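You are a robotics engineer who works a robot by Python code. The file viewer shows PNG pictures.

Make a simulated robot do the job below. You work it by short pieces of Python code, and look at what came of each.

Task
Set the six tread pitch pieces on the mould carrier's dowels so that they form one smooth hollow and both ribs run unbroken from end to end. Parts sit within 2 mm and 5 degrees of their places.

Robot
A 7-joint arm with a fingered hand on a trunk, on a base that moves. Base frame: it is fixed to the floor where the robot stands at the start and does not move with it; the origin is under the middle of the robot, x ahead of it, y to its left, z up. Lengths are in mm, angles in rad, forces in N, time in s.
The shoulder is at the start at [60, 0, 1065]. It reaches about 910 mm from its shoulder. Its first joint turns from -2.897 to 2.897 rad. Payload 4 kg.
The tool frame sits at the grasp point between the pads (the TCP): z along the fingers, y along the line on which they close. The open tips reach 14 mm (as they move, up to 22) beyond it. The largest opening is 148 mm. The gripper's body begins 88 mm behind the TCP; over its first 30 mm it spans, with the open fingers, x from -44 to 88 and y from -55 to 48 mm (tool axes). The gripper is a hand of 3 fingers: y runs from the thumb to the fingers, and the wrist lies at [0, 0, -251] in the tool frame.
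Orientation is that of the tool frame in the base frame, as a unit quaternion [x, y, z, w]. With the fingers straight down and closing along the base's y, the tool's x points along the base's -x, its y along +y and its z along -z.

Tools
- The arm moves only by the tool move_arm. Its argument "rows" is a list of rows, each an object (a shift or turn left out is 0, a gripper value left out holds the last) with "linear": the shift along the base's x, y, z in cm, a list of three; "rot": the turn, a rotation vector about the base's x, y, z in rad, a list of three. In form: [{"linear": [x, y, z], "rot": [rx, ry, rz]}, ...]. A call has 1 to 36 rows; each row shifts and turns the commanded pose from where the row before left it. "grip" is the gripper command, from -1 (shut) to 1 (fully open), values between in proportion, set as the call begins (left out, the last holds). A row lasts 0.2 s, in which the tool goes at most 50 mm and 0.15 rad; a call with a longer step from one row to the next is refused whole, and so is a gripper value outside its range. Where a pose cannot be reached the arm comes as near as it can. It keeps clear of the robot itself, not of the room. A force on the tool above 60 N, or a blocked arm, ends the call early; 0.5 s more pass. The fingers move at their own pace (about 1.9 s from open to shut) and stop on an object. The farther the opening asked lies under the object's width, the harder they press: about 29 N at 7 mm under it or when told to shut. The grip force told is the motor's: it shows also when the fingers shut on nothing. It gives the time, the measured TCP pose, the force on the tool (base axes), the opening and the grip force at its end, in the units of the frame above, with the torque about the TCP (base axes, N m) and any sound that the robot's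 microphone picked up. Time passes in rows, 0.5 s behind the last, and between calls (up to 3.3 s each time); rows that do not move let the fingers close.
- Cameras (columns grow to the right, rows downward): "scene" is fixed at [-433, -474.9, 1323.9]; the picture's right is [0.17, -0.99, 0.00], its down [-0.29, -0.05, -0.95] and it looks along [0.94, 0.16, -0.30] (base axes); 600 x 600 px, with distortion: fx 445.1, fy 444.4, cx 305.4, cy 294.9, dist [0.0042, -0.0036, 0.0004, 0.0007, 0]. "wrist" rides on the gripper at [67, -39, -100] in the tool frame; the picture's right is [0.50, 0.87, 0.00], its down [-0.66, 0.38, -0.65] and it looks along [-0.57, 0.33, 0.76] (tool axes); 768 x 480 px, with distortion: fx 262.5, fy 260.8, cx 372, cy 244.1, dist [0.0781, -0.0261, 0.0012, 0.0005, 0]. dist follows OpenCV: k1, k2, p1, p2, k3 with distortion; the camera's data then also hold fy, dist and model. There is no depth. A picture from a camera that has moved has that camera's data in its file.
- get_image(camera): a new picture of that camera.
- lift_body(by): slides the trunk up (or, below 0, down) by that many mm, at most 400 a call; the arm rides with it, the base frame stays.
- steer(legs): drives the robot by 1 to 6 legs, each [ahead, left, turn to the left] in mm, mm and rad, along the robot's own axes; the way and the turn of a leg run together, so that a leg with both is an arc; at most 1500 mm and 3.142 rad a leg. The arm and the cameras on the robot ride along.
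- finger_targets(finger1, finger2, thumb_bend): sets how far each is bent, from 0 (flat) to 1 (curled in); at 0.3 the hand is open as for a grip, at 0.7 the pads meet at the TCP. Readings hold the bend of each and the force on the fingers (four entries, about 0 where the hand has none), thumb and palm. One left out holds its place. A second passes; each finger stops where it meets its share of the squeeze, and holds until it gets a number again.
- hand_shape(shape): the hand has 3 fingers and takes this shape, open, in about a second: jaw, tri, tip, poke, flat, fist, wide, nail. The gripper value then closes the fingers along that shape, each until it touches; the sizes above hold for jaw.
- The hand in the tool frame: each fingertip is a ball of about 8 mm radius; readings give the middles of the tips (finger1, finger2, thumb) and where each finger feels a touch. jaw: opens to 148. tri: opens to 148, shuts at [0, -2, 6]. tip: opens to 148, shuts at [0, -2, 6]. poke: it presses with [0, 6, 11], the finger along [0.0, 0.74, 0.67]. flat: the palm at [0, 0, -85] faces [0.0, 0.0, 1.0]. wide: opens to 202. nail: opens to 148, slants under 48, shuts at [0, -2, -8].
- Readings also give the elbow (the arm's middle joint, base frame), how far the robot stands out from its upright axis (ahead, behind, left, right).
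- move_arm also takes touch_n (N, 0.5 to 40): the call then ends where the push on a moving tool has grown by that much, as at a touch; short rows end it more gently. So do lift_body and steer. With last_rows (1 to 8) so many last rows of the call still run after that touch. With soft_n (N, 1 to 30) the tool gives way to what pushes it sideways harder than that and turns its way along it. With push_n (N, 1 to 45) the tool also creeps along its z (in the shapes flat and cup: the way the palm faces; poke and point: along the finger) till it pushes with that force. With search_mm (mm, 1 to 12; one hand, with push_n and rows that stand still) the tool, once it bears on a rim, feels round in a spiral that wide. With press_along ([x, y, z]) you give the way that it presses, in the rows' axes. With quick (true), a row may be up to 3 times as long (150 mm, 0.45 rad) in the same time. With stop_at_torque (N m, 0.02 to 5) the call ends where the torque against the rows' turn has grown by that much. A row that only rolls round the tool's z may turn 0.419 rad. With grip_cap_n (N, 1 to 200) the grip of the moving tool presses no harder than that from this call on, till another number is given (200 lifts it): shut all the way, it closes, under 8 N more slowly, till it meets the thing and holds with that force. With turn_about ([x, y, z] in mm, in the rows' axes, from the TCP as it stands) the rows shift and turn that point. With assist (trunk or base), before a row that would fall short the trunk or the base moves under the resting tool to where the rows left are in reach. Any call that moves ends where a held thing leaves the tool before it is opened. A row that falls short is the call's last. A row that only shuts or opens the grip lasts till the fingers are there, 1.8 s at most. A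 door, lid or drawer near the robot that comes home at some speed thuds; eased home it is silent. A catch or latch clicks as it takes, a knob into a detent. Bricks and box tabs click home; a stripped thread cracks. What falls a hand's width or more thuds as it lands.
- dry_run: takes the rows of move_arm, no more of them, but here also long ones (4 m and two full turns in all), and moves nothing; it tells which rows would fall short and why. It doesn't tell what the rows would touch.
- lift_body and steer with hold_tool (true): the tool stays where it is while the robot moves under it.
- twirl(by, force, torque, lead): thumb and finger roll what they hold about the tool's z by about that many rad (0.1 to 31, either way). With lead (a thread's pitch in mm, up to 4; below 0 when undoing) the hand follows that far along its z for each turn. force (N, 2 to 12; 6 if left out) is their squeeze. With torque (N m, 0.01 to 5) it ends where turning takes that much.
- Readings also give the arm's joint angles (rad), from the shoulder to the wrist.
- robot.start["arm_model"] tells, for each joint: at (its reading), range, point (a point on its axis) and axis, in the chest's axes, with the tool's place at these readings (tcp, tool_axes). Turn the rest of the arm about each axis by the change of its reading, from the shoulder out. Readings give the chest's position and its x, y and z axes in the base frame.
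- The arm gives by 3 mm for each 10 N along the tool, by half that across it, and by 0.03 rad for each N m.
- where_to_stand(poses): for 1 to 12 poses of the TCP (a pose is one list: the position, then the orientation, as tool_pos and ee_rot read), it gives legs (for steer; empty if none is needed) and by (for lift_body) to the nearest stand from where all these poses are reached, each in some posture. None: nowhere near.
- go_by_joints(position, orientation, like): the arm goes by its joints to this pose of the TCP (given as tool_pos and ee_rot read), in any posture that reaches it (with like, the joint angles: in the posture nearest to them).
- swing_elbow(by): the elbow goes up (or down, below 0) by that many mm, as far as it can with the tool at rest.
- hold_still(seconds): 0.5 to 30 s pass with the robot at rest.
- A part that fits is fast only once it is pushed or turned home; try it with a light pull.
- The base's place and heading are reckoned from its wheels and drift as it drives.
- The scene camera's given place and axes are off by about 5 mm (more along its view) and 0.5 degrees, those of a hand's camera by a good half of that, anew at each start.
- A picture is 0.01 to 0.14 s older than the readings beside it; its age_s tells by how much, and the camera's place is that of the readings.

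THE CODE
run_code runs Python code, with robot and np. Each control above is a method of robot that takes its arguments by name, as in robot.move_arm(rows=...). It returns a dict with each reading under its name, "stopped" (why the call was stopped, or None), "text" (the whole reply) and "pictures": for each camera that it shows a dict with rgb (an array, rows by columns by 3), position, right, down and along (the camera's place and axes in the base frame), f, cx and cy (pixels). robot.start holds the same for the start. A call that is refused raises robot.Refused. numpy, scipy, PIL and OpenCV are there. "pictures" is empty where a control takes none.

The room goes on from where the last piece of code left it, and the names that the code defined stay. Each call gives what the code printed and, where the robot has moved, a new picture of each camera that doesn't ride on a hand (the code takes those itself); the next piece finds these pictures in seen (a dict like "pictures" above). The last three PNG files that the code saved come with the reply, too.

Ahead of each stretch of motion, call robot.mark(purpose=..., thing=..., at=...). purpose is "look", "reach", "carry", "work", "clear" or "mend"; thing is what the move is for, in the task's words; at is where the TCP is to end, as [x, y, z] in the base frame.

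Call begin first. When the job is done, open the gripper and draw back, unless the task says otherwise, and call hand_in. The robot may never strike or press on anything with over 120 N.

Request:
begin()

```text
The code runs in /workdir/runs/start0.
clock: 0.0
tool_pos: [147.2, -289.0, 1119.5]
ee_rot: [0.001, 1.0, -0.001, 0.001]
force: [0.2, -0.3, 0.5]
moment: [0.01, 0.01, 0.01]
width: 148.0
grasp_force: 0.3
shape: jaw
bend: [0.3, 0.3, 0.3]
finger forces: [0.0, 0.1, 0.1, 0.0, 0.1, 0.0]
fingertips: [[71.0, 40.9, 6.2], [-71.4, 41.7, 6.0], [0.1, -81.9, 6.1]]
joint angles: [-0.016, -0.401, -0.976, 1.957, -0.333, 1.428, -2.443]
elbow: [-52.6, -32.7, 1382.8]
trunk travel left (down, up): [-500.0, 90.0]
robot x, y, heading: [1.9, 1.5, -0.001]
stands out: [261.0, 285.0, 325.0, 379.0]
chest position: [-0.5, -0.2, 1065.2]
chest axes: [[1.0, 0.0, 0.0001], [0.0, 1.0, 0.0], [-0.0001, 0.0, 1.0]]
at 0 s; pictures: scene
```

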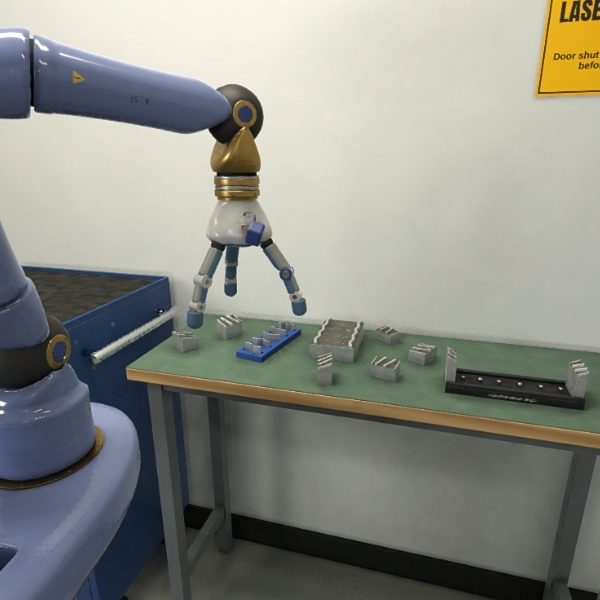

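```python
import numpy as np, cv2
from PIL import Image
print(robot.start.keys())
print(robot.start['arm_model'])
p=robot.start['pictures']['scene']
print({k:v for k,v in p.items() if k!='rgb'})
im=Image.fromarray(p['rgb']); 
im.crop((150,290,600,440)).resize((1800,600),Image.LANCZOS).save('s0.png')
w=robot.get_image(camera='wrist')
print(w.keys())
pw=w['pictures']['wrist']
print({k:v for k,v in pw.items() if k!='rgb'})
Image.fromarray(pw['rgb']).resize((1536,960),Image.LANCZOS).save('w0.png')
```

```text
dict_keys(['stopped', 'text', 'clock', 'tool_pos', 'ee_rot', 'force', 'moment', 'width', 'grasp_force', 'shape', 'bend', 'finger forces', 'fingertips', 'joint angles', 'elbow', 'trunk travel left (down, up)', 'robot x, y, heading', 'stands out', 'chest position', 'chest axes', 'pictures', 'arm_model'])
{'at': [-0.01484, -0.40177, -0.97634, 1.95617, -0.33336, 1.42733, -2.44364], 'range': [[-2.86234, 2.86234], [-1.46608, 2.05949], [-2.56563, 2.56563], [0.03491, 2.56563], [-2.86234, 2.86234], [-2.00713, 2.00713], [-3.00197, 3.00197]], 'point': [[60.1, 0.0, -161.7], [60.1, 0.0, 0.2], [20.6, -0.6, 93.1], [-52.2, -31.9, 318.0], [7.6, -121.9, 337.3], [147.5, -288.6, 305.9], [147.5, -288.6, 235.9]], 'axis': [[-0.0001, 0.0, -1.0], [-0.0149, 0.9999, 0.0], [-0.3909, -0.0058, 0.9204], [0.754, 0.5714, 0.3239], [0.6361, -0.7582, -0.1431], [0.7661, 0.6427, 0.0], [-0.0001, 0.0001, -1.0]], 'slides': [False, False, False, False, False, False, False], 'tcp': [147.5, -288.6, 55.2], 'tool_axes': [[-1.0, 0.0, 0.0001], [0.0, 1.0, 0.0001], [-0.0001, 0.0001, -1.0]]}
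{'position': array([-433. , -474.9, 1323.9]), 'right': array([ 0.17  , -0.9854,  0.    ]), 'down': array([-0.2926, -0.0505, -0.9549]), 'along': array([ 0.941 ,  0.1623, -0.297 ]), 'f': 445.1, 'cx': 305.4, 'cy': 294.9, 'fy': 444.4, 'dist': array([ 0.0042, -0.0036,  0.0004,  0.0007,  0.    ]), 'model': 'radial', 'age_s': 0.041}
dict_keys(['stopped', 'text', 'taken', 'pictures'])
{'position': array([  80.6, -326.5, 1219.6]), 'right': array([-5.010e-01,  8.654e-01,  6.000e-04]), 'down': array([0.6557, 0.3791, 0.6529]), 'along': array([ 0.5648,  0.3276, -0.7574]), 'f': 262.5, 'cx': 372.0, 'cy': 244.1, 'fy': 260.8, 'dist': array([ 0.0781, -0.0261,  0.0012,  0.0005,  0.    ]), 'model': 'radial', 'age_s': 0.042}
at 0 s; pictures: s0.png, w0.png
```

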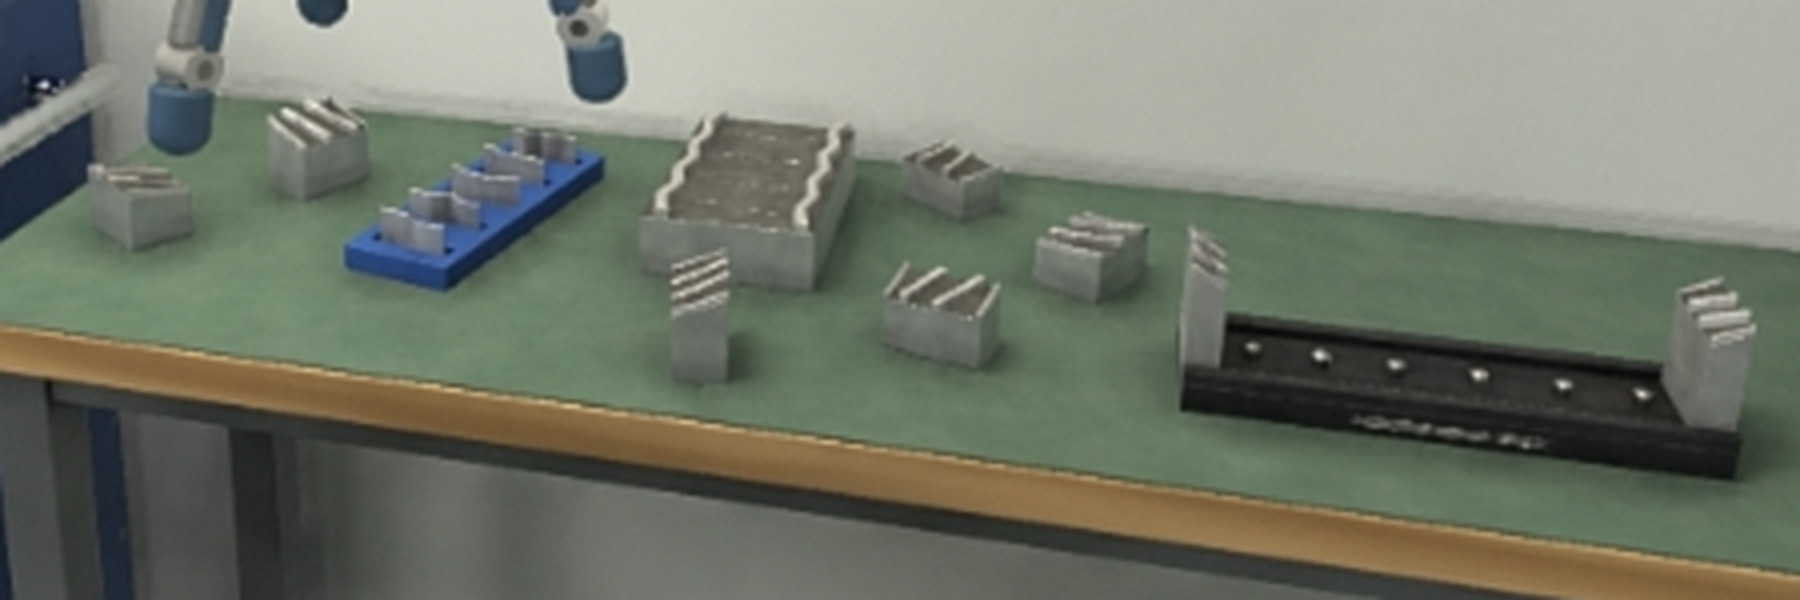

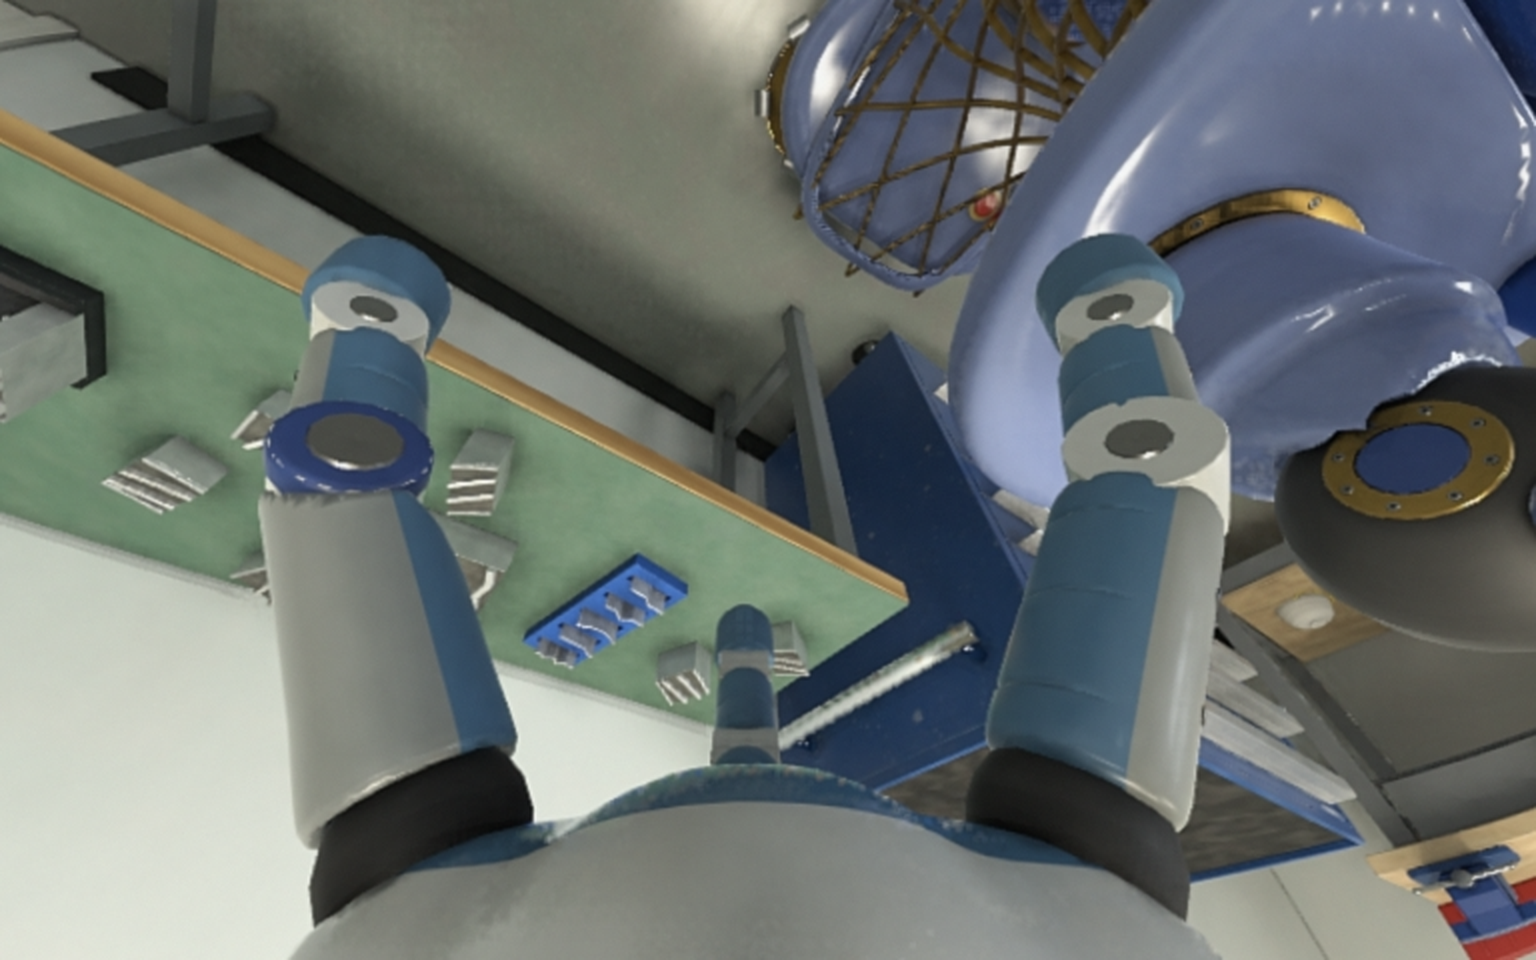

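```python
from scipy.spatial.transform import Rotation as Rot
def Kd(p):
    return np.array([[p['f'],0,p['cx']],[0,p.get('fy',p['f']),p['cy']],[0,0,1.]]), np.array(p['dist'],float)
def Rm(p):
    R=np.stack([p['right'],p['down'],p['along']],1).astype(float)
    U,S,Vt=np.linalg.svd(R); return U@Vt
def ray(p,uv):
    K,d=Kd(p)
    n=cv2.undistortPointsIter(np.array(uv,float).reshape(-1,1,2),K,d,None,None,(3,50,1e-9)).reshape(-1,2)
    r=np.c_[n,np.ones(len(n))]@Rm(p).T
    return r/np.linalg.norm(r,axis=1,keepdims=True)
def proj(p,X):
    K,d=Kd(p); X=np.array(X,float).reshape(-1,3)
    c=(X-p['position'])@Rm(p)
    return cv2.projectPoints(c,np.zeros(3),np.zeros(3),K,d)[0].reshape(-1,2)
def onz(p,uv,z):
    r=ray(p,uv); t=(z-p['position'][2])/r[:,2]
    return p['position']+r*t[:,None]
def tri(obs):
    A=np.zeros((3,3));b=np.zeros(3)
    for p,uv in obs:
        r=ray(p,uv)[0];M=np.eye(3)-np.outer(r,r);A+=M;b+=M@p['position']
    X=np.linalg.solve(A,b)
    return X,[ (proj(p,X)[0]-np.array(uv)).round(1) for p,uv in obs]
S0=p;W0=pw
def sc(u,v): return (150+(u+.5)/4-.5,290+(v+.5)/4-.5)
def wc(u,v): return ((u+.5)/2-.5,(v+.5)/2-.5)
print('table corner',tri([(S0,(126,368)),(W0,wc(907,600))]))
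print('blue tray corner top',tri([(S0,sc(345,246)),(W0,wc(688,587))]))
print('blue tray corner top',tri([(S0,sc(443,263)),(W0,wc(638,563))]))
print('carrier',tri([(S0,sc(1182,408)),(W0,wc(104,292))]))
# average several pictures for less grain
def avg(cam,n=6):
    ps=[robot.get_image(camera=cam)['pictures'][cam] for i in range(n)]
    q=dict(ps[-1]); q['rgb']=np.mean([x['rgb'].astype(np.float32) for x in ps],0).round().astype(np.uint8)
    return q
S0=avg('scene',8)
def crop(p,box,s,name):
    im=Image.fromarray(p['rgb']).crop(box); im=im.resize((int(im.width*s),int(im.height*s)),Image.BICUBIC); im.save(name); return im
crop(S0,(425,335,600,420),9,'a.png');crop(S0,(300,310,450,400),10,'b.png');crop(S0,(160,300,310,380),10,'c.png')
```

```text
table corner (array([407.93809039,  80.87315133, 855.53731615]), [array([2.9, 2.3]), array([3. , 2.8])])
blue tray corner top (array([ 448.76564933, -169.01401119,  903.95888448]), [array([2.4, 0.2]), array([2.7, 0.8])])
blue tray corner top (array([ 442.51536648, -225.10814279,  901.61359152]), [array([ 1.3, -0.1]), array([1.6, 0.2])])
carrier (array([ 404.85094032, -615.63755589,  867.78096396]), [array([-0.7,  0.8]), array([-2.2,  0.4])])
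at 0 s; pictures: a.png, b.png, c.png
```

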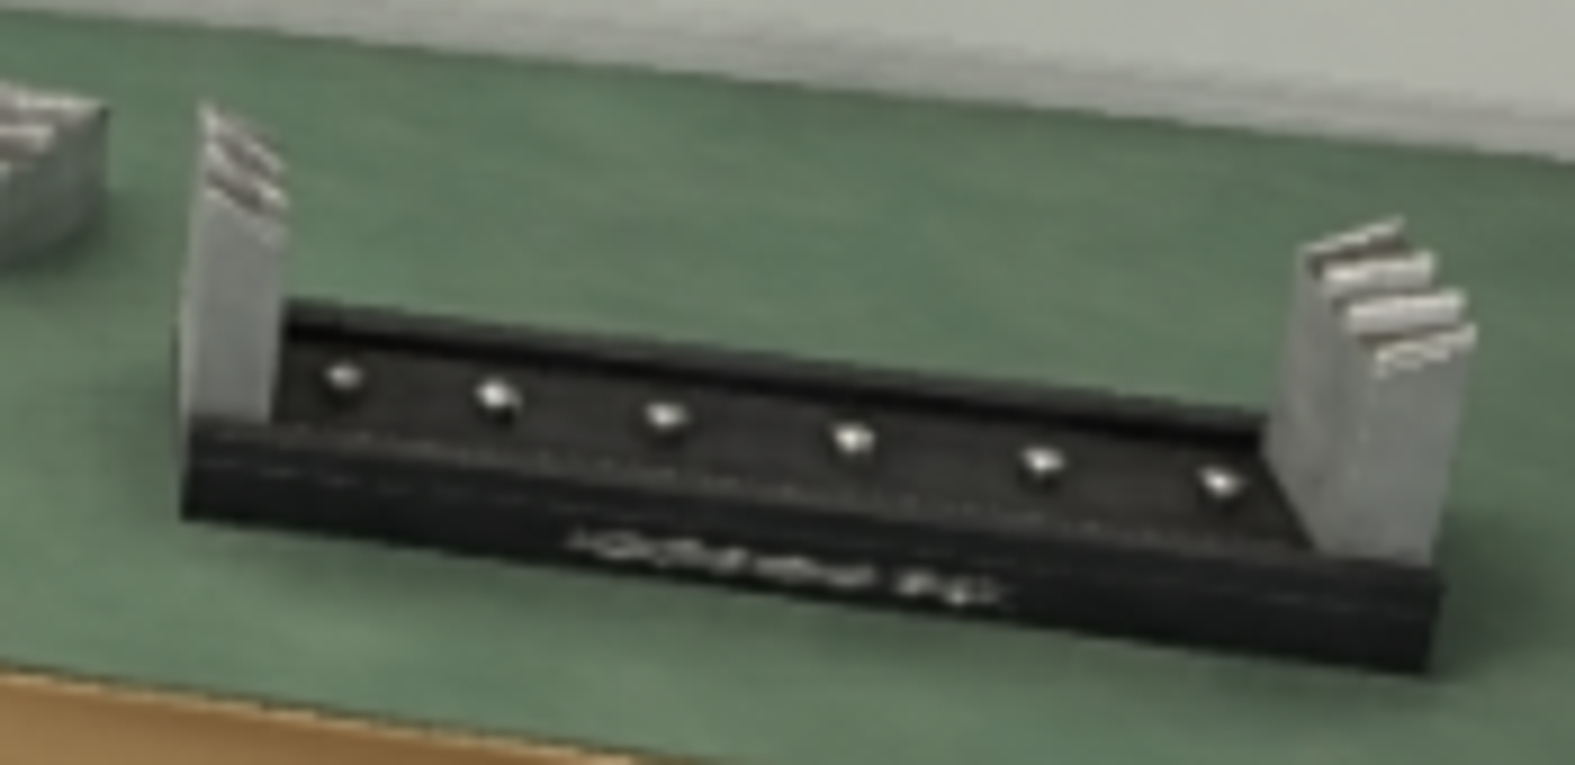

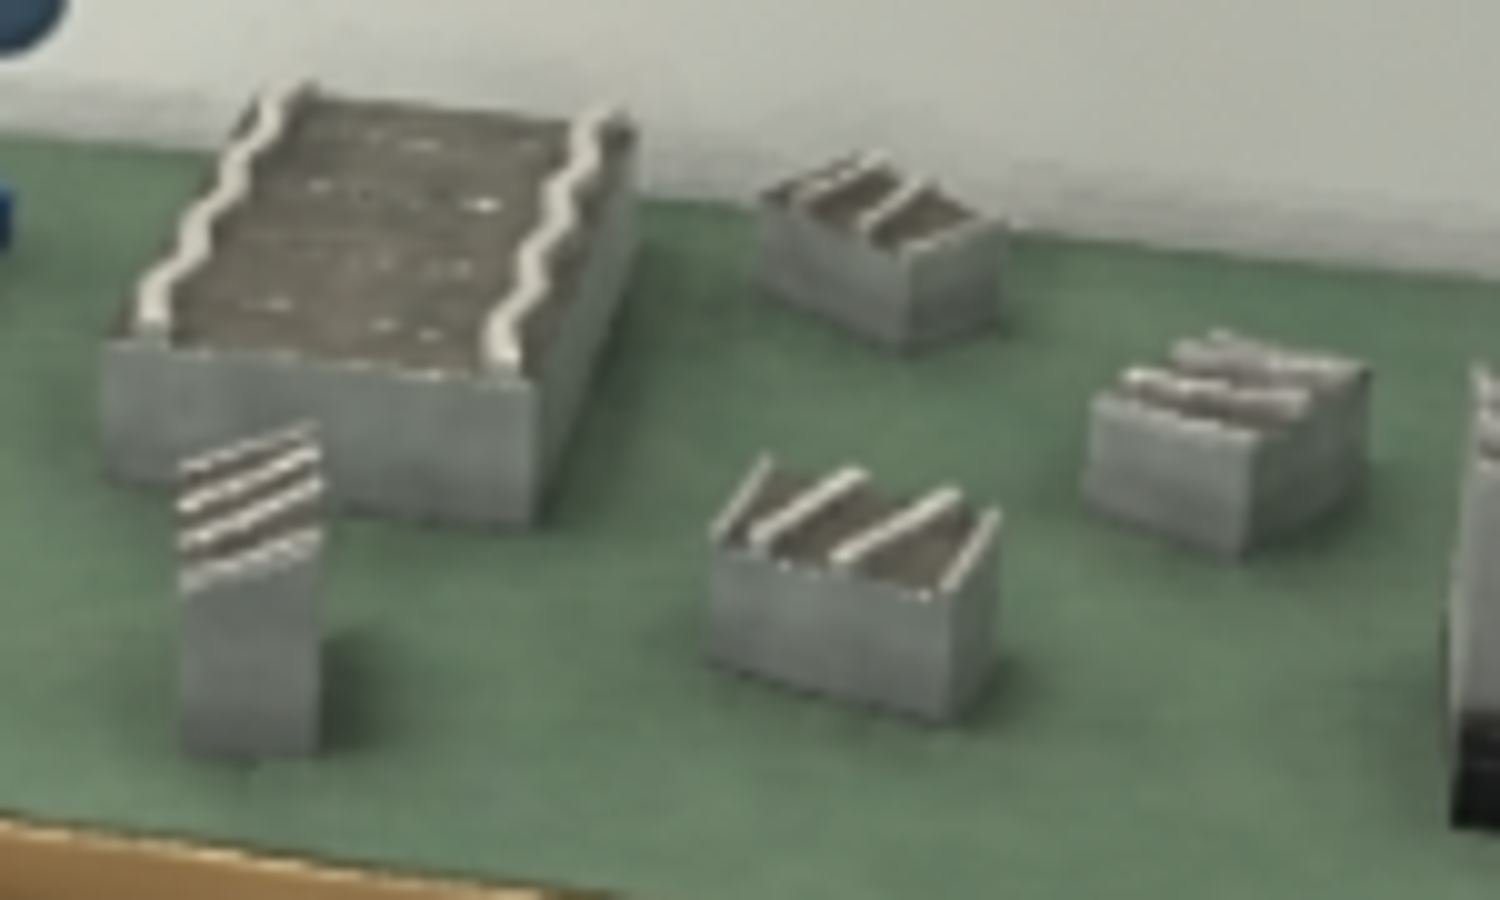

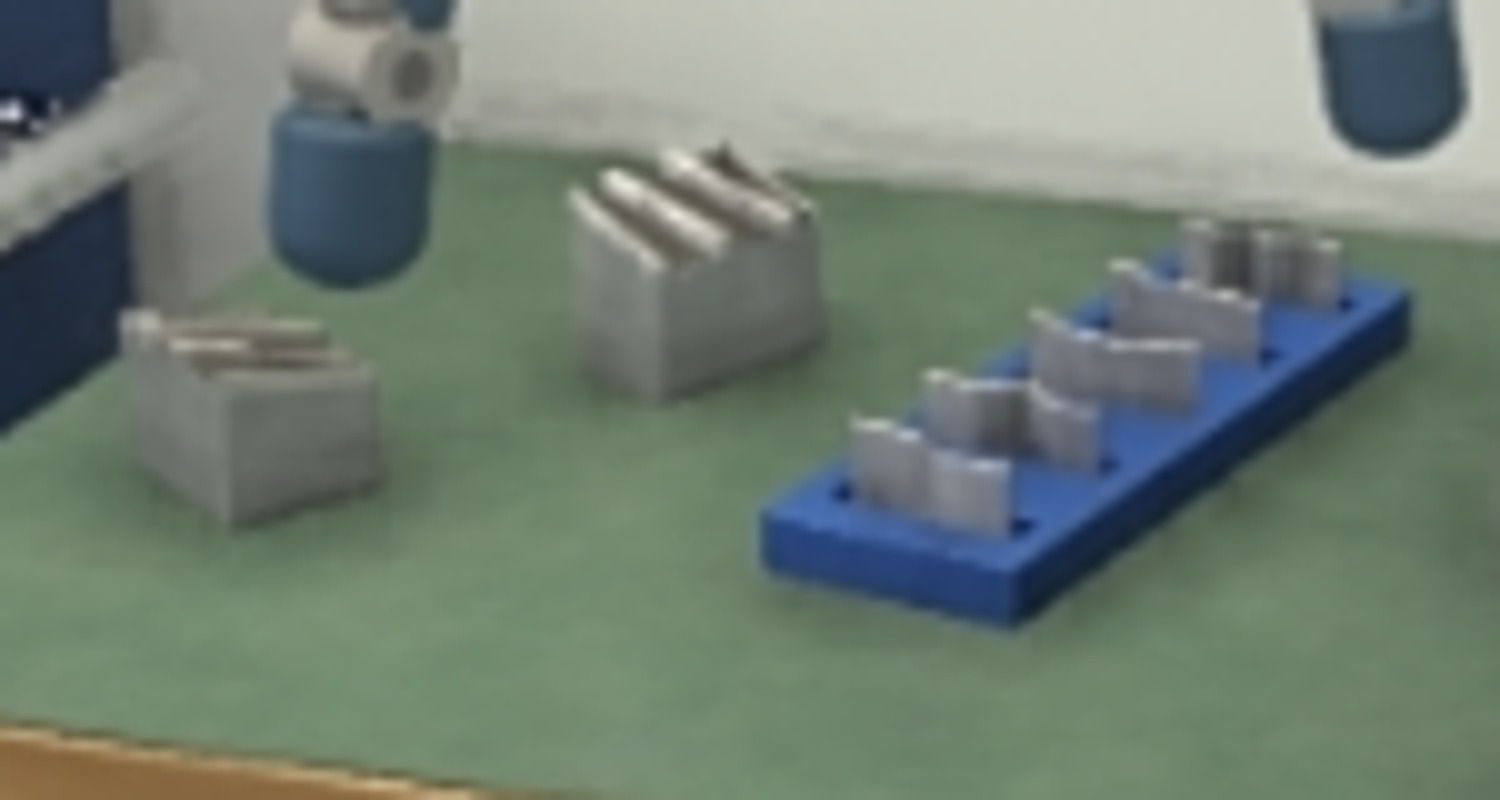

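```python
def ca(u,v): return (425+(u+.5)/9-.5,335+(v+.5)/9-.5)
def cb(u,v): return (300+(u+.5)/10-.5,310+(v+.5)/10-.5)
def cc(u,v): return (160+(u+.5)/10-.5,300+(v+.5)/10-.5)
W0=avg('wrist',8)
crop(W0,(0,110,280,320),6,'a.png');crop(W0,(250,250,470,380),7,'b.png')
for z in (860,875,890):
    print(z)
    print(' carrier front bottom',onz(S0,[ca(183,517),ca(1428,675)],z).round(0).tolist())
    print(' A',onz(S0,[cc(135,450),cc(232,527),cc(383,483)],z).round(0).tolist())
    print(' B',onz(S0,[cc(578,355),cc(660,403),cc(826,343)],z).round(0).tolist())
    print(' C',onz(S0,[cb(182,755),cb(318,757)],z).round(0).tolist())
    print(' D',onz(S0,[cb(708,662),cb(945,722),cb(995,655)],z).round(0).tolist())
    print(' E',onz(S0,[cb(1085,497),cb(1238,558),cb(1362,475)],z).round(0).tolist())
    print(' F',onz(S0,[cb(760,287),cb(905,350),cb(1003,315)],z).round(0).tolist())
    print(' tablecorner',onz(S0,[(126,368),(599,434)],z).round(0).tolist(), onz(W0,[wc(907,600),wc(0,147)],z).round(0).tolist())
    print(' wall',onz(S0,[cb(0,135),ca(1570,160)],z).round(0).tolist())
```

```text
860
 carrier front bottom [[421.0, -619.0, 860.0], [398.0, -872.0, 860.0]]
 A [[553.0, 42.0, 860.0], [513.0, -3.0, 860.0], [544.0, -29.0, 860.0]]
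 B [[633.0, -48.0, 860.0], [605.0, -81.0, 860.0], [653.0, -112.0, 860.0]]
 C [[405.0, -357.0, 860.0], [409.0, -385.0, 860.0]]
 D [[467.0, -466.0, 860.0], [448.0, -517.0, 860.0], [481.0, -528.0, 860.0]]
 E [[567.0, -552.0, 860.0], [540.0, -585.0, 860.0], [591.0, -618.0, 860.0]]
 F [[684.0, -472.0, 860.0], [648.0, -510.0, 860.0], [676.0, -536.0, 860.0]]
 tablecorner [[409.0, 88.0, 860.0], [317.0, -866.0, 860.0]] [[400.0, 64.0, 860.0], [337.0, -662.0, 860.0]]
 wall [[761.0, -252.0, 860.0], [688.0, -1019.0, 860.0]]
875
 carrier front bottom [[393.0, -614.0, 875.0], [371.0, -859.0, 875.0]]
 A [[521.0, 25.0, 875.0], [482.0, -18.0, 875.0], [512.0, -44.0, 875.0]]
 B [[599.0, -62.0, 875.0], [572.0, -94.0, 875.0], [618.0, -124.0, 875.0]]
 C [[378.0, -361.0, 875.0], [382.0, -388.0, 875.0]]
 D [[438.0, -466.0, 875.0], [419.0, -515.0, 875.0], [451.0, -527.0, 875.0]]
 E [[535.0, -549.0, 875.0], [508.0, -582.0, 875.0], [558.0, -614.0, 875.0]]
 F [[648.0, -472.0, 875.0], [613.0, -509.0, 875.0], [640.0, -534.0, 875.0]]
 tablecorner [[382.0, 70.0, 875.0], [292.0, -853.0, 875.0]] [[386.0, 47.0, 875.0], [326.0, -648.0, 875.0]]
 wall [[723.0, -259.0, 875.0], [652.0, -1001.0, 875.0]]
890
 carrier front bottom [[366.0, -610.0, 890.0], [344.0, -846.0, 890.0]]
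 A [[489.0, 9.0, 890.0], [451.0, -34.0, 890.0], [481.0, -58.0, 890.0]]
 B [[564.0, -76.0, 890.0], [538.0, -107.0, 890.0], [583.0, -135.0, 890.0]]
 C [[351.0, -365.0, 890.0], [355.0, -391.0, 890.0]]
 D [[408.0, -466.0, 890.0], [391.0, -514.0, 890.0], [422.0, -525.0, 890.0]]
 E [[502.0, -547.0, 890.0], [477.0, -578.0, 890.0], [525.0, -609.0, 890.0]]
 F [[612.0, -472.0, 890.0], [578.0, -508.0, 890.0], [604.0, -532.0, 890.0]]
 tablecorner [[355.0, 52.0, 890.0], [268.0, -841.0, 890.0]] [[373.0, 31.0, 890.0], [315.0, -634.0, 890.0]]
 wall [[684.0, -266.0, 890.0], [616.0, -984.0, 890.0]]
at 0 s; pictures: a.png, b.png
```

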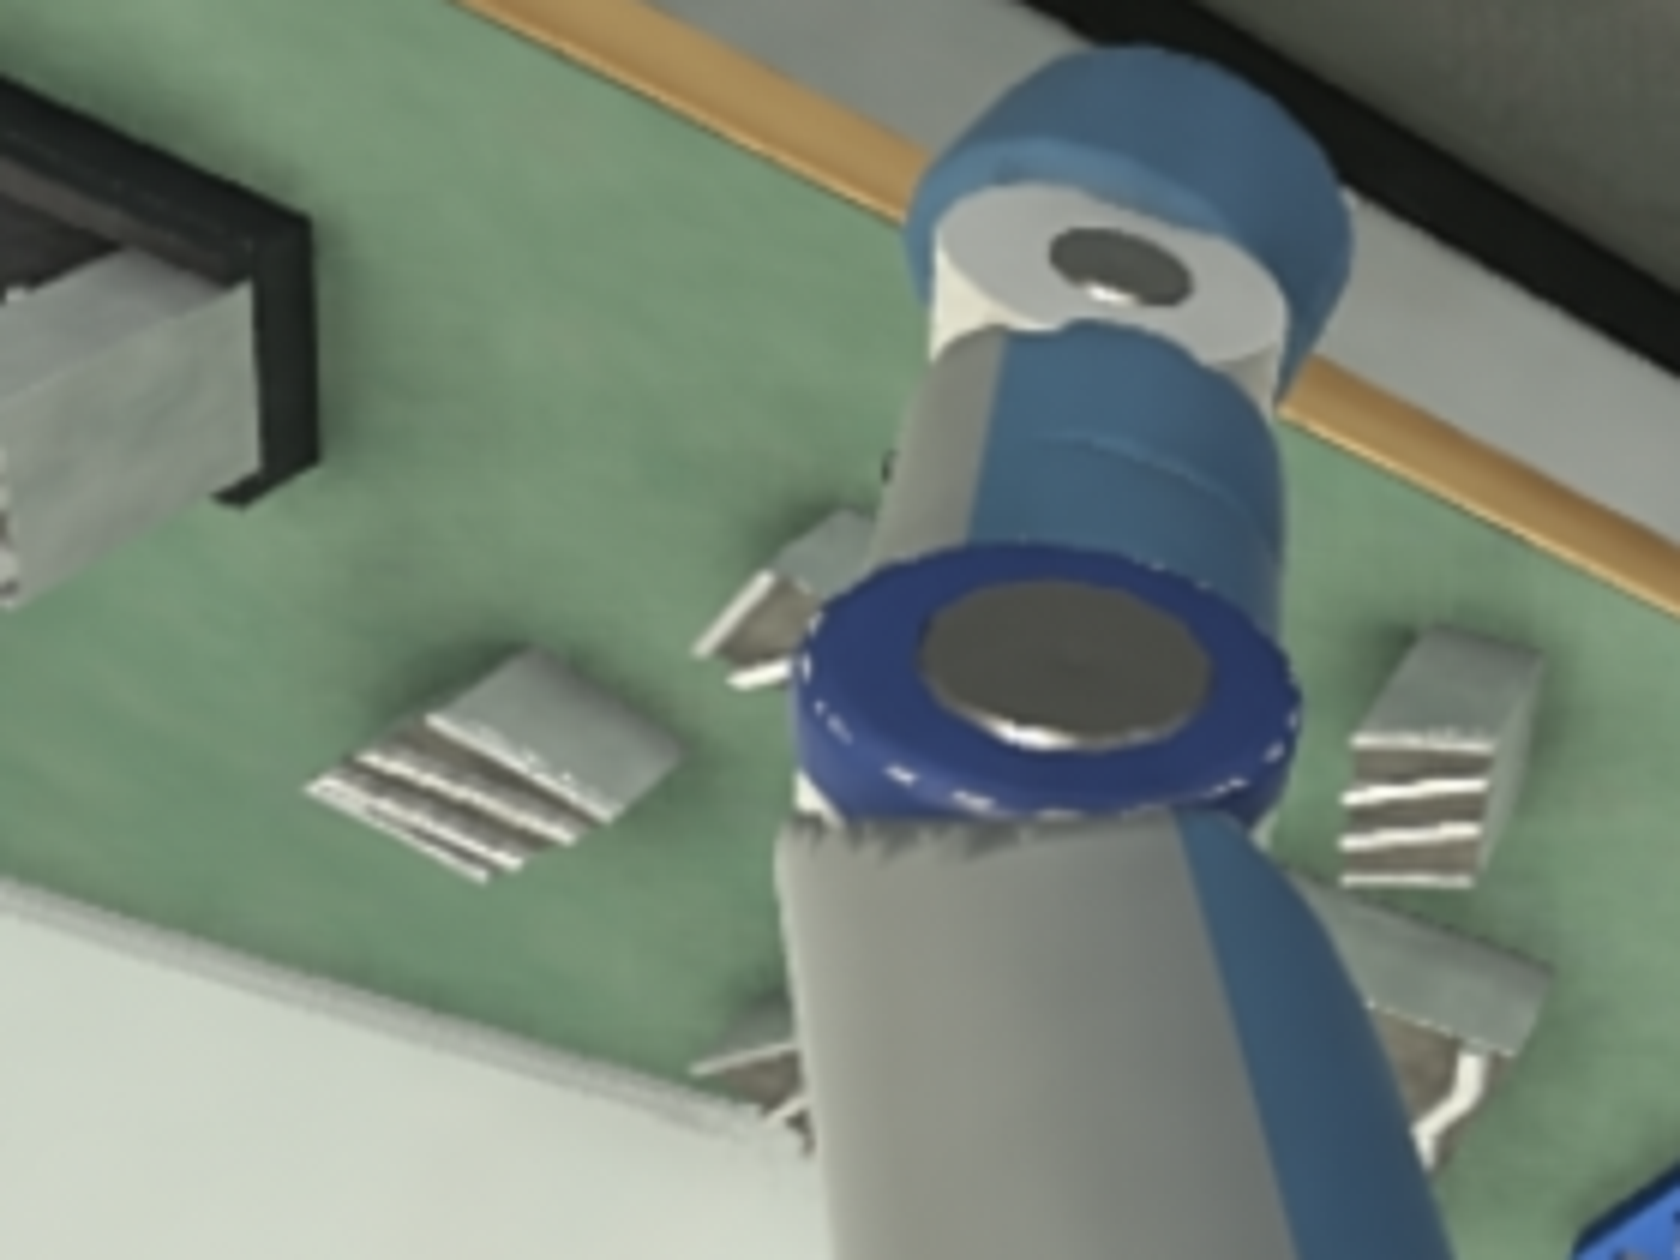

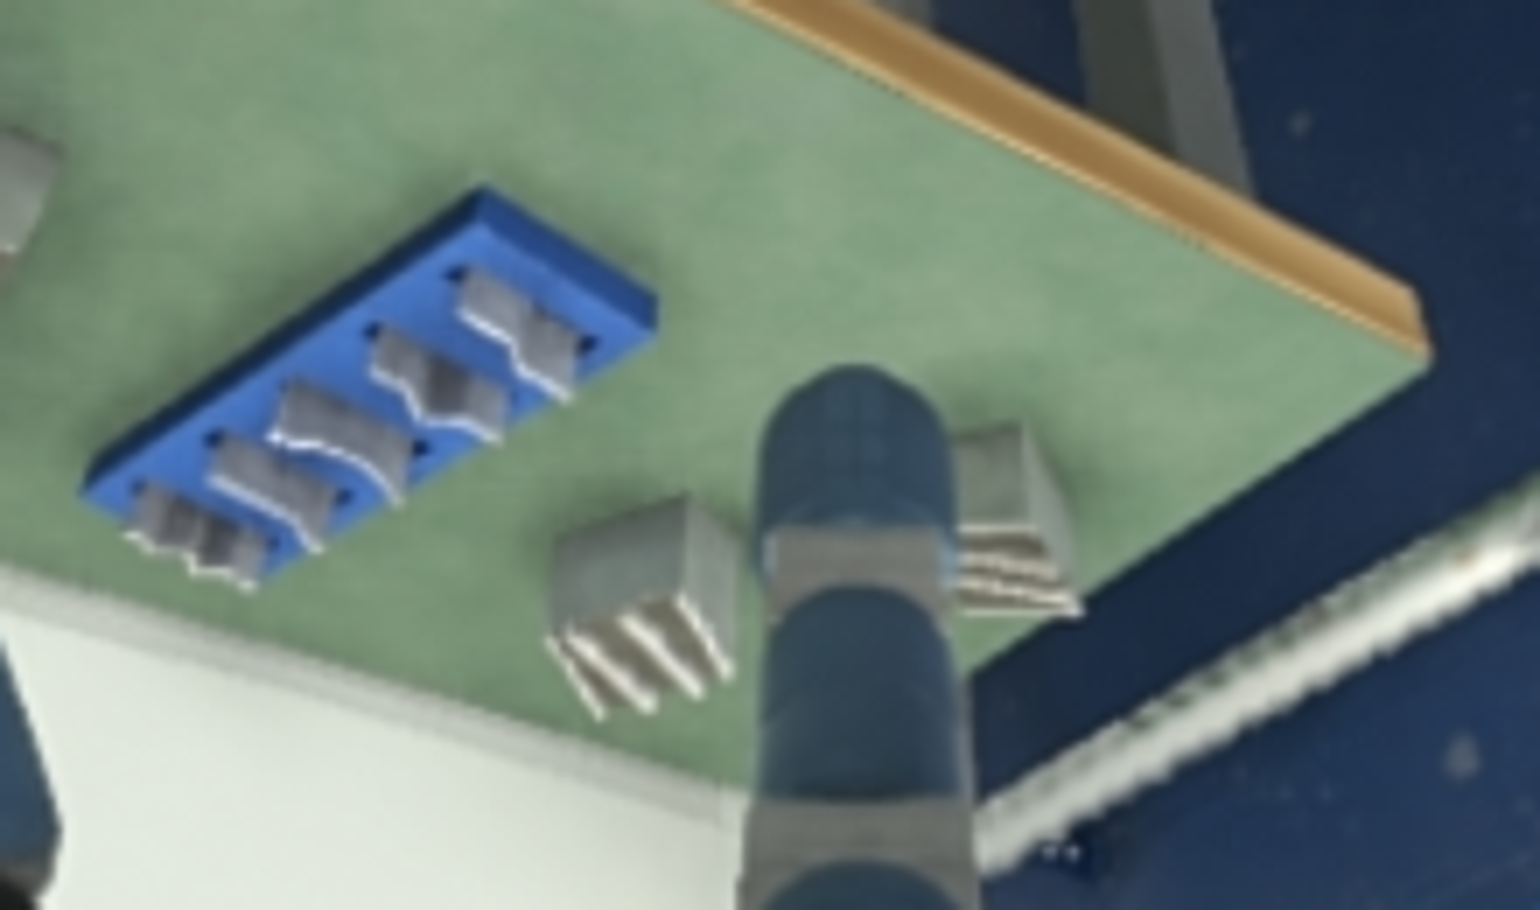

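```python
def Rdown(yaw):
    # yaw: direction of the tool's y in the base frame
    y=np.array([np.cos(yaw),np.sin(yaw),0]);z=np.array([0,0,-1.]);return np.stack([np.cross(y,z),y,z],1)
def q_of(R): return Rot.from_matrix(R).as_quat().round(5).tolist()
qP=q_of(Rdown(np.radians(-5)))
poses=[[465,-840,910]+qP,[465,-840,1000]+qP,[480,-660,910]+qP,[570,20,895]+qP,[650,-100,900]+qP,[700,-520,890]+qP,[440,-370,900]+qP,[650,-100,1000]+qP]
r=robot.where_to_stand(poses=poses);print(r['text'])
crop(S0,(150,170,340,340),7,'a.png')
```

```text
legs: [[300.0, -450.0, 0.0]]
by: -200.0
at 0 s; pictures: scene, a.png
```

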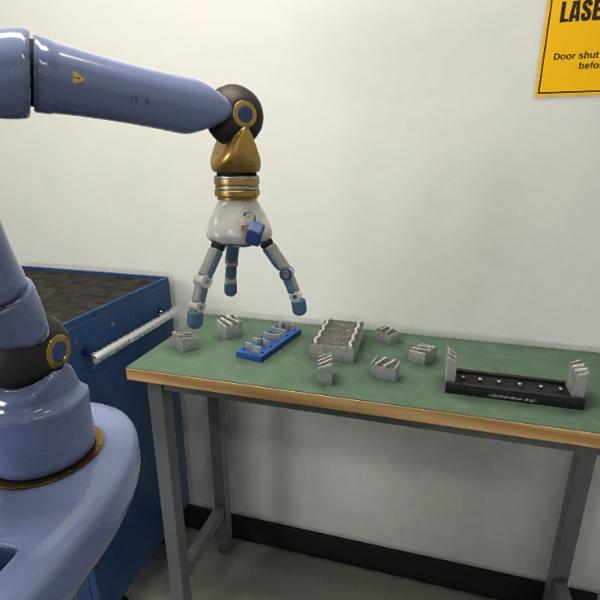

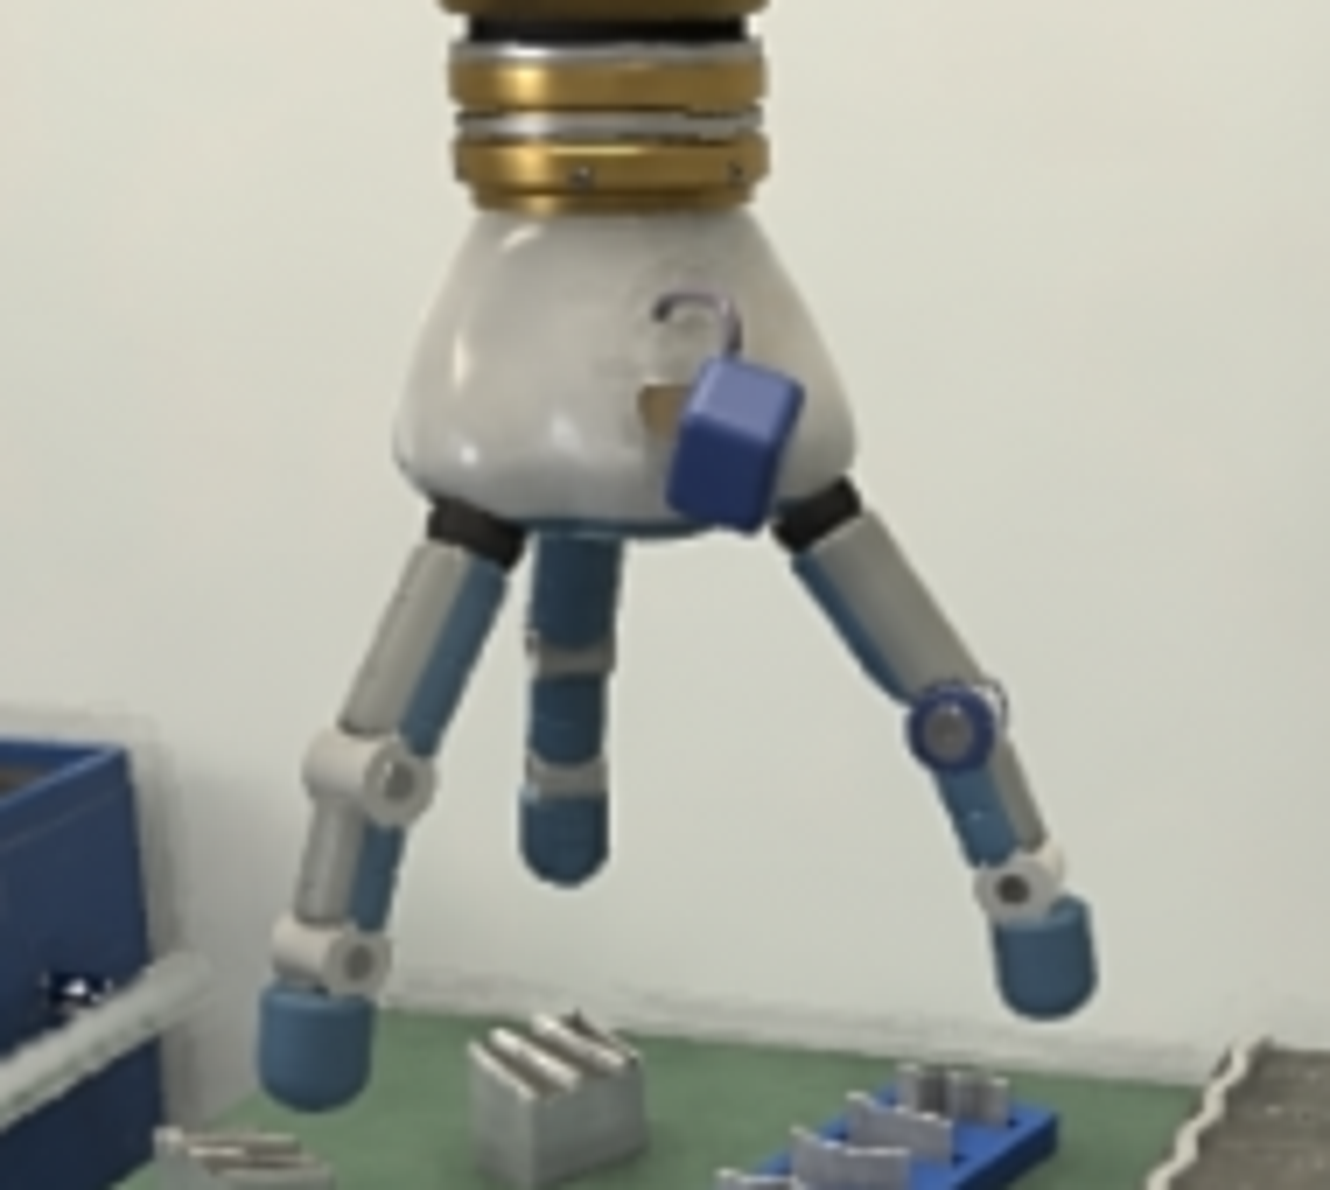

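```python
from scipy.optimize import least_squares
AM=robot.start['arm_model']
q0=np.array(AM['at']);PT=np.array(AM['point']);AX=np.array(AM['axis']);AX/=np.linalg.norm(AX,axis=1,keepdims=True);RNG=np.array(AM['range'])
def fk(q):
    R=np.eye(3);t=np.zeros(3);pts=[]
    for i in range(7):
        Ri=Rot.from_rotvec(AX[i]*(q[i]-q0[i])).as_matrix()
        pts.append(R@PT[i]+t)
        t=R@(PT[i]-Ri@PT[i])+t;R=R@Ri
    return R@np.array(AM['tcp'])+t,R@np.array(AM['tool_axes']).T,np.array(pts)
def ik(pos,R,chest,qi):
    def f(q):
        p,Rr,_=fk(q)
        return np.r_[p+chest-pos,300*Rot.from_matrix(Rr@R.T).as_rotvec(),0.3*(q-qi)]
    s=least_squares(f,np.clip(qi,RNG[:,0]+1e-3,RNG[:,1]-1e-3),bounds=(RNG[:,0],RNG[:,1]))
    return s.x,np.linalg.norm(s.fun[:6])
for ch in ([0,-370,1065],[40,-370,1065],[40,-400,1065],[40,-330,1065]):
    print(ch)
    for P in poses:
        q,e=ik(np.array(P[:3]),Rdown(np.radians(-5)),np.array(ch),np.array([0,0.5,0,1,0,1.5,0.]))
        print('  ',P[:3],q.round(2),round(e,1))
# dry runs: same relative poses from the present stand
def rows_to(p_from,R_from,p_to,R_to,n=1):
    d=(np.array(p_to)-p_from)/10/n; rv=Rot.from_matrix(R_to@R_from.T).as_rotvec()/n
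    return [{'linear':d.tolist(),'rot':rv.tolist()} for i in range(n)]
pc=np.array(robot.start['tool_pos']);Rc=Rot.from_quat(robot.start['ee_rot']).as_matrix()
for P in poses:
    tgt=np.array(P[:3])-np.array([40,-370,0])
    print(P[:3],robot.dry_run(rows=rows_to(pc,Rc,tgt,Rdown(np.radians(-5)),4))['text'])
```

```text
[0, -370, 1065]
   [465, -840, 910] [ 0.85  0.98 -0.03  0.89  0.03  1.27 -0.78] 0.0
   [465, -840, 1000] [ 0.85  0.95 -0.03  0.67  0.03  1.52 -0.78] 0.0
   [480, -660, 910] [ 0.55  0.62 -0.07  1.57  0.05  0.95 -0.55] 0.0
   [570, 20, 895] [-0.66  1.12 -0.01  0.67  0.01  1.35  0.74] 0.0
   [650, -100, 900] [-0.43  1.16 -0.01  0.56  0.01  1.42  0.51] 0.0
   [700, -520, 890] [ 0.23  1.26 -0.01  0.39  0.01  1.48 -0.14] 0.0
   [440, -370, 900] [-0.02  0.32 -0.02  2.11  0.01  0.71  0.08] 0.0
   [650, -100, 1000] [-0.44  1.18 -0.12  0.22  0.11  1.72  0.5 ] 8.4
[40, -370, 1065]
   [465, -840, 910] [ 0.89  0.88 -0.05  1.09  0.04  1.18 -0.84] 0.0
   [465, -840, 1000] [ 0.88  0.82 -0.06  0.92  0.05  1.4  -0.85] 0.0
   [480, -660, 910] [ 0.58  0.54 -0.09  1.71  0.06  0.89 -0.61] 0.0
   [570, 20, 895] [-0.69  0.96 -0.    0.99  0.    1.2   0.78] 0.0
   [650, -100, 900] [-0.46  0.96 -0.01  0.96  0.01  1.22  0.54] 0.0
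   [700, -520, 890] [ 0.24  1.   -0.02  0.93  0.02  1.22 -0.17] 0.0
   [440, -370, 900] [-0.01  0.23 -0.02  2.25  0.01  0.66  0.08] 0.0
   [650, -100, 1000] [-0.46  0.9   0.    0.76 -0.    1.48  0.54] 0.0
[40, -400, 1065]
   [465, -840, 910] [ 0.85  0.8  -0.06  1.24  0.05  1.1  -0.82] 0.0
   [465, -840, 1000] [ 0.83  0.72 -0.09  1.1   0.06  1.32 -0.82] 0.0
   [480, -660, 910] [ 0.52  0.5  -0.1   1.79  0.06  0.86 -0.56] 0.0
   [570, 20, 895] [-0.73  1.05 -0.01  0.81  0.01  1.28  0.81] 0.0
   [650, -100, 900] [-0.5   1.02 -0.01  0.84  0.01  1.28  0.58] 0.0
   [700, -520, 890] [ 0.19  0.97 -0.02  0.98  0.02  1.19 -0.12] 0.0
   [440, -370, 900] [-0.08  0.24  0.01  2.25 -0.    0.66  0.18] 0.0
   [650, -100, 1000] [-0.5   1.   -0.    0.58  0.    1.56  0.59] 0.0
[40, -330, 1065]
   [465, -840, 910] [ 0.94  1.02 -0.03  0.82  0.03  1.3  -0.87] 0.0
   [465, -840, 1000] [ 0.94  1.   -0.03  0.57  0.02  1.57 -0.87] 0.0
   [480, -660, 910] [ 0.65  0.6  -0.09  1.6   0.06  0.94 -0.67] 0.0
   [570, 20, 895] [-0.64  0.86 -0.    1.16 -0.    1.11  0.73] 0.0
   [650, -100, 900] [-0.4   0.89 -0.01  1.09  0.01  1.16  0.48] 0.0
   [700, -520, 890] [ 0.3   1.05 -0.02  0.83  0.02  1.27 -0.23] 0.0
   [440, -370, 900] [ 0.07  0.24 -0.05  2.24  0.02  0.66 -0.05] 0.0
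   [650, -100, 1000] [-0.39  0.82  0.01  0.92 -0.    1.4   0.49] 0.0
[465, -840, 910] every row is in reach
fingertips at the last pose, as now bent (base frame): [[472.0, -402.0, 905.0], [460.0, -544.0, 904.0], [344.0, -462.0, 904.0]]
[465, -840, 1000] every row is in reach
fingertips at the last pose, as now bent (base frame): [[472.0, -402.0, 995.0], [460.0, -544.0, 994.0], [344.0, -462.0, 994.0]]
[480, -660, 910] every row is in reach
fingertips at the last pose, as now bent (base frame): [[487.0, -222.0, 905.0], [475.0, -364.0, 904.0], [358.0, -282.0, 904.0]]
[570, 20, 895] every row is in reach
fingertips at the last pose, as now bent (base frame): [[577.0, 458.0, 890.0], [565.0, 316.0, 890.0], [448.0, 398.0, 889.0]]
[650, -100, 900] every row is in reach
fingertips at the last pose, as now bent (base frame): [[657.0, 338.0, 895.0], [645.0, 196.0, 894.0], [528.0, 278.0, 894.0]]
[700, -520, 890] every row is in reach
fingertips at the last pose, as now bent (base frame): [[707.0, -82.0, 885.0], [695.0, -224.0, 884.0], [578.0, -142.0, 884.0]]
[440, -370, 900] every row is in reach
fingertips at the last pose, as now bent (base frame): [[447.0, 67.0, 895.0], [435.0, -74.0, 894.0], [318.0, 7.0, 894.0]]
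[650, -100, 1000] every row is in reach
fingertips at the last pose, as now bent (base frame): [[657.0, 338.0, 995.0], [645.0, 196.0, 994.0], [528.0, 278.0, 994.0]]
at 0 s; pictures: scene
```

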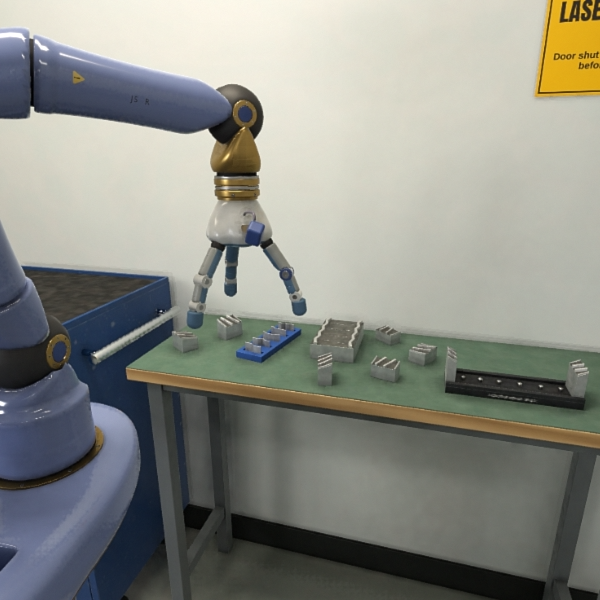

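```python
S0=avg('scene',16)
W0['tool_pos']=pc.copy();W0['tool_R']=Rc.copy()
robot.mark(purpose='reach',thing='tread pitch pieces',at=[177,-659,1120])
r=robot.steer(legs=[[30,-370,0]])
print(r['text'])
W1=avg('wrist',6);W1['tool_pos']=np.array(r['tool_pos']);W1['tool_R']=Rot.from_quat(r['ee_rot']).as_matrix()
crop(W1,(0,0,768,480),2,'a.png')
```

```text
clock: 2.8
tool_pos: [177.1, -673.3, 1119.2]
ee_rot: [0.002, 1.0, 0.0, 0.0]
force: [-1.0, -0.4, 1.5]
moment: [-0.02, 0.01, -0.01]
width: 148.0
grasp_force: 0.0
shape: jaw
bend: [0.3, 0.3, 0.3]
finger forces: [0.0, 0.1, 0.0, 0.0, 0.1, 0.0]
fingertips: [[71.0, 40.9, 6.2], [-71.4, 41.7, 6.0], [0.1, -81.9, 6.1]]
joint angles: [-0.016, -0.401, -0.976, 1.957, -0.333, 1.428, -2.443]
elbow: [-21.6, -415.5, 1382.3]
trunk travel left (down, up): [-500.0, 90.0]
robot x, y, heading: [32.9, -385.7, -0.005]
stands out: [261.0, 301.0, 326.0, 379.0]
chest position: [31.2, -383.6, 1064.9]
chest axes: [[1.0, -0.0044, -0.0001], [0.0044, 1.0, -0.0003], [0.0001, 0.0003, 1.0]]
at 3 s; pictures: scene, a.png
```

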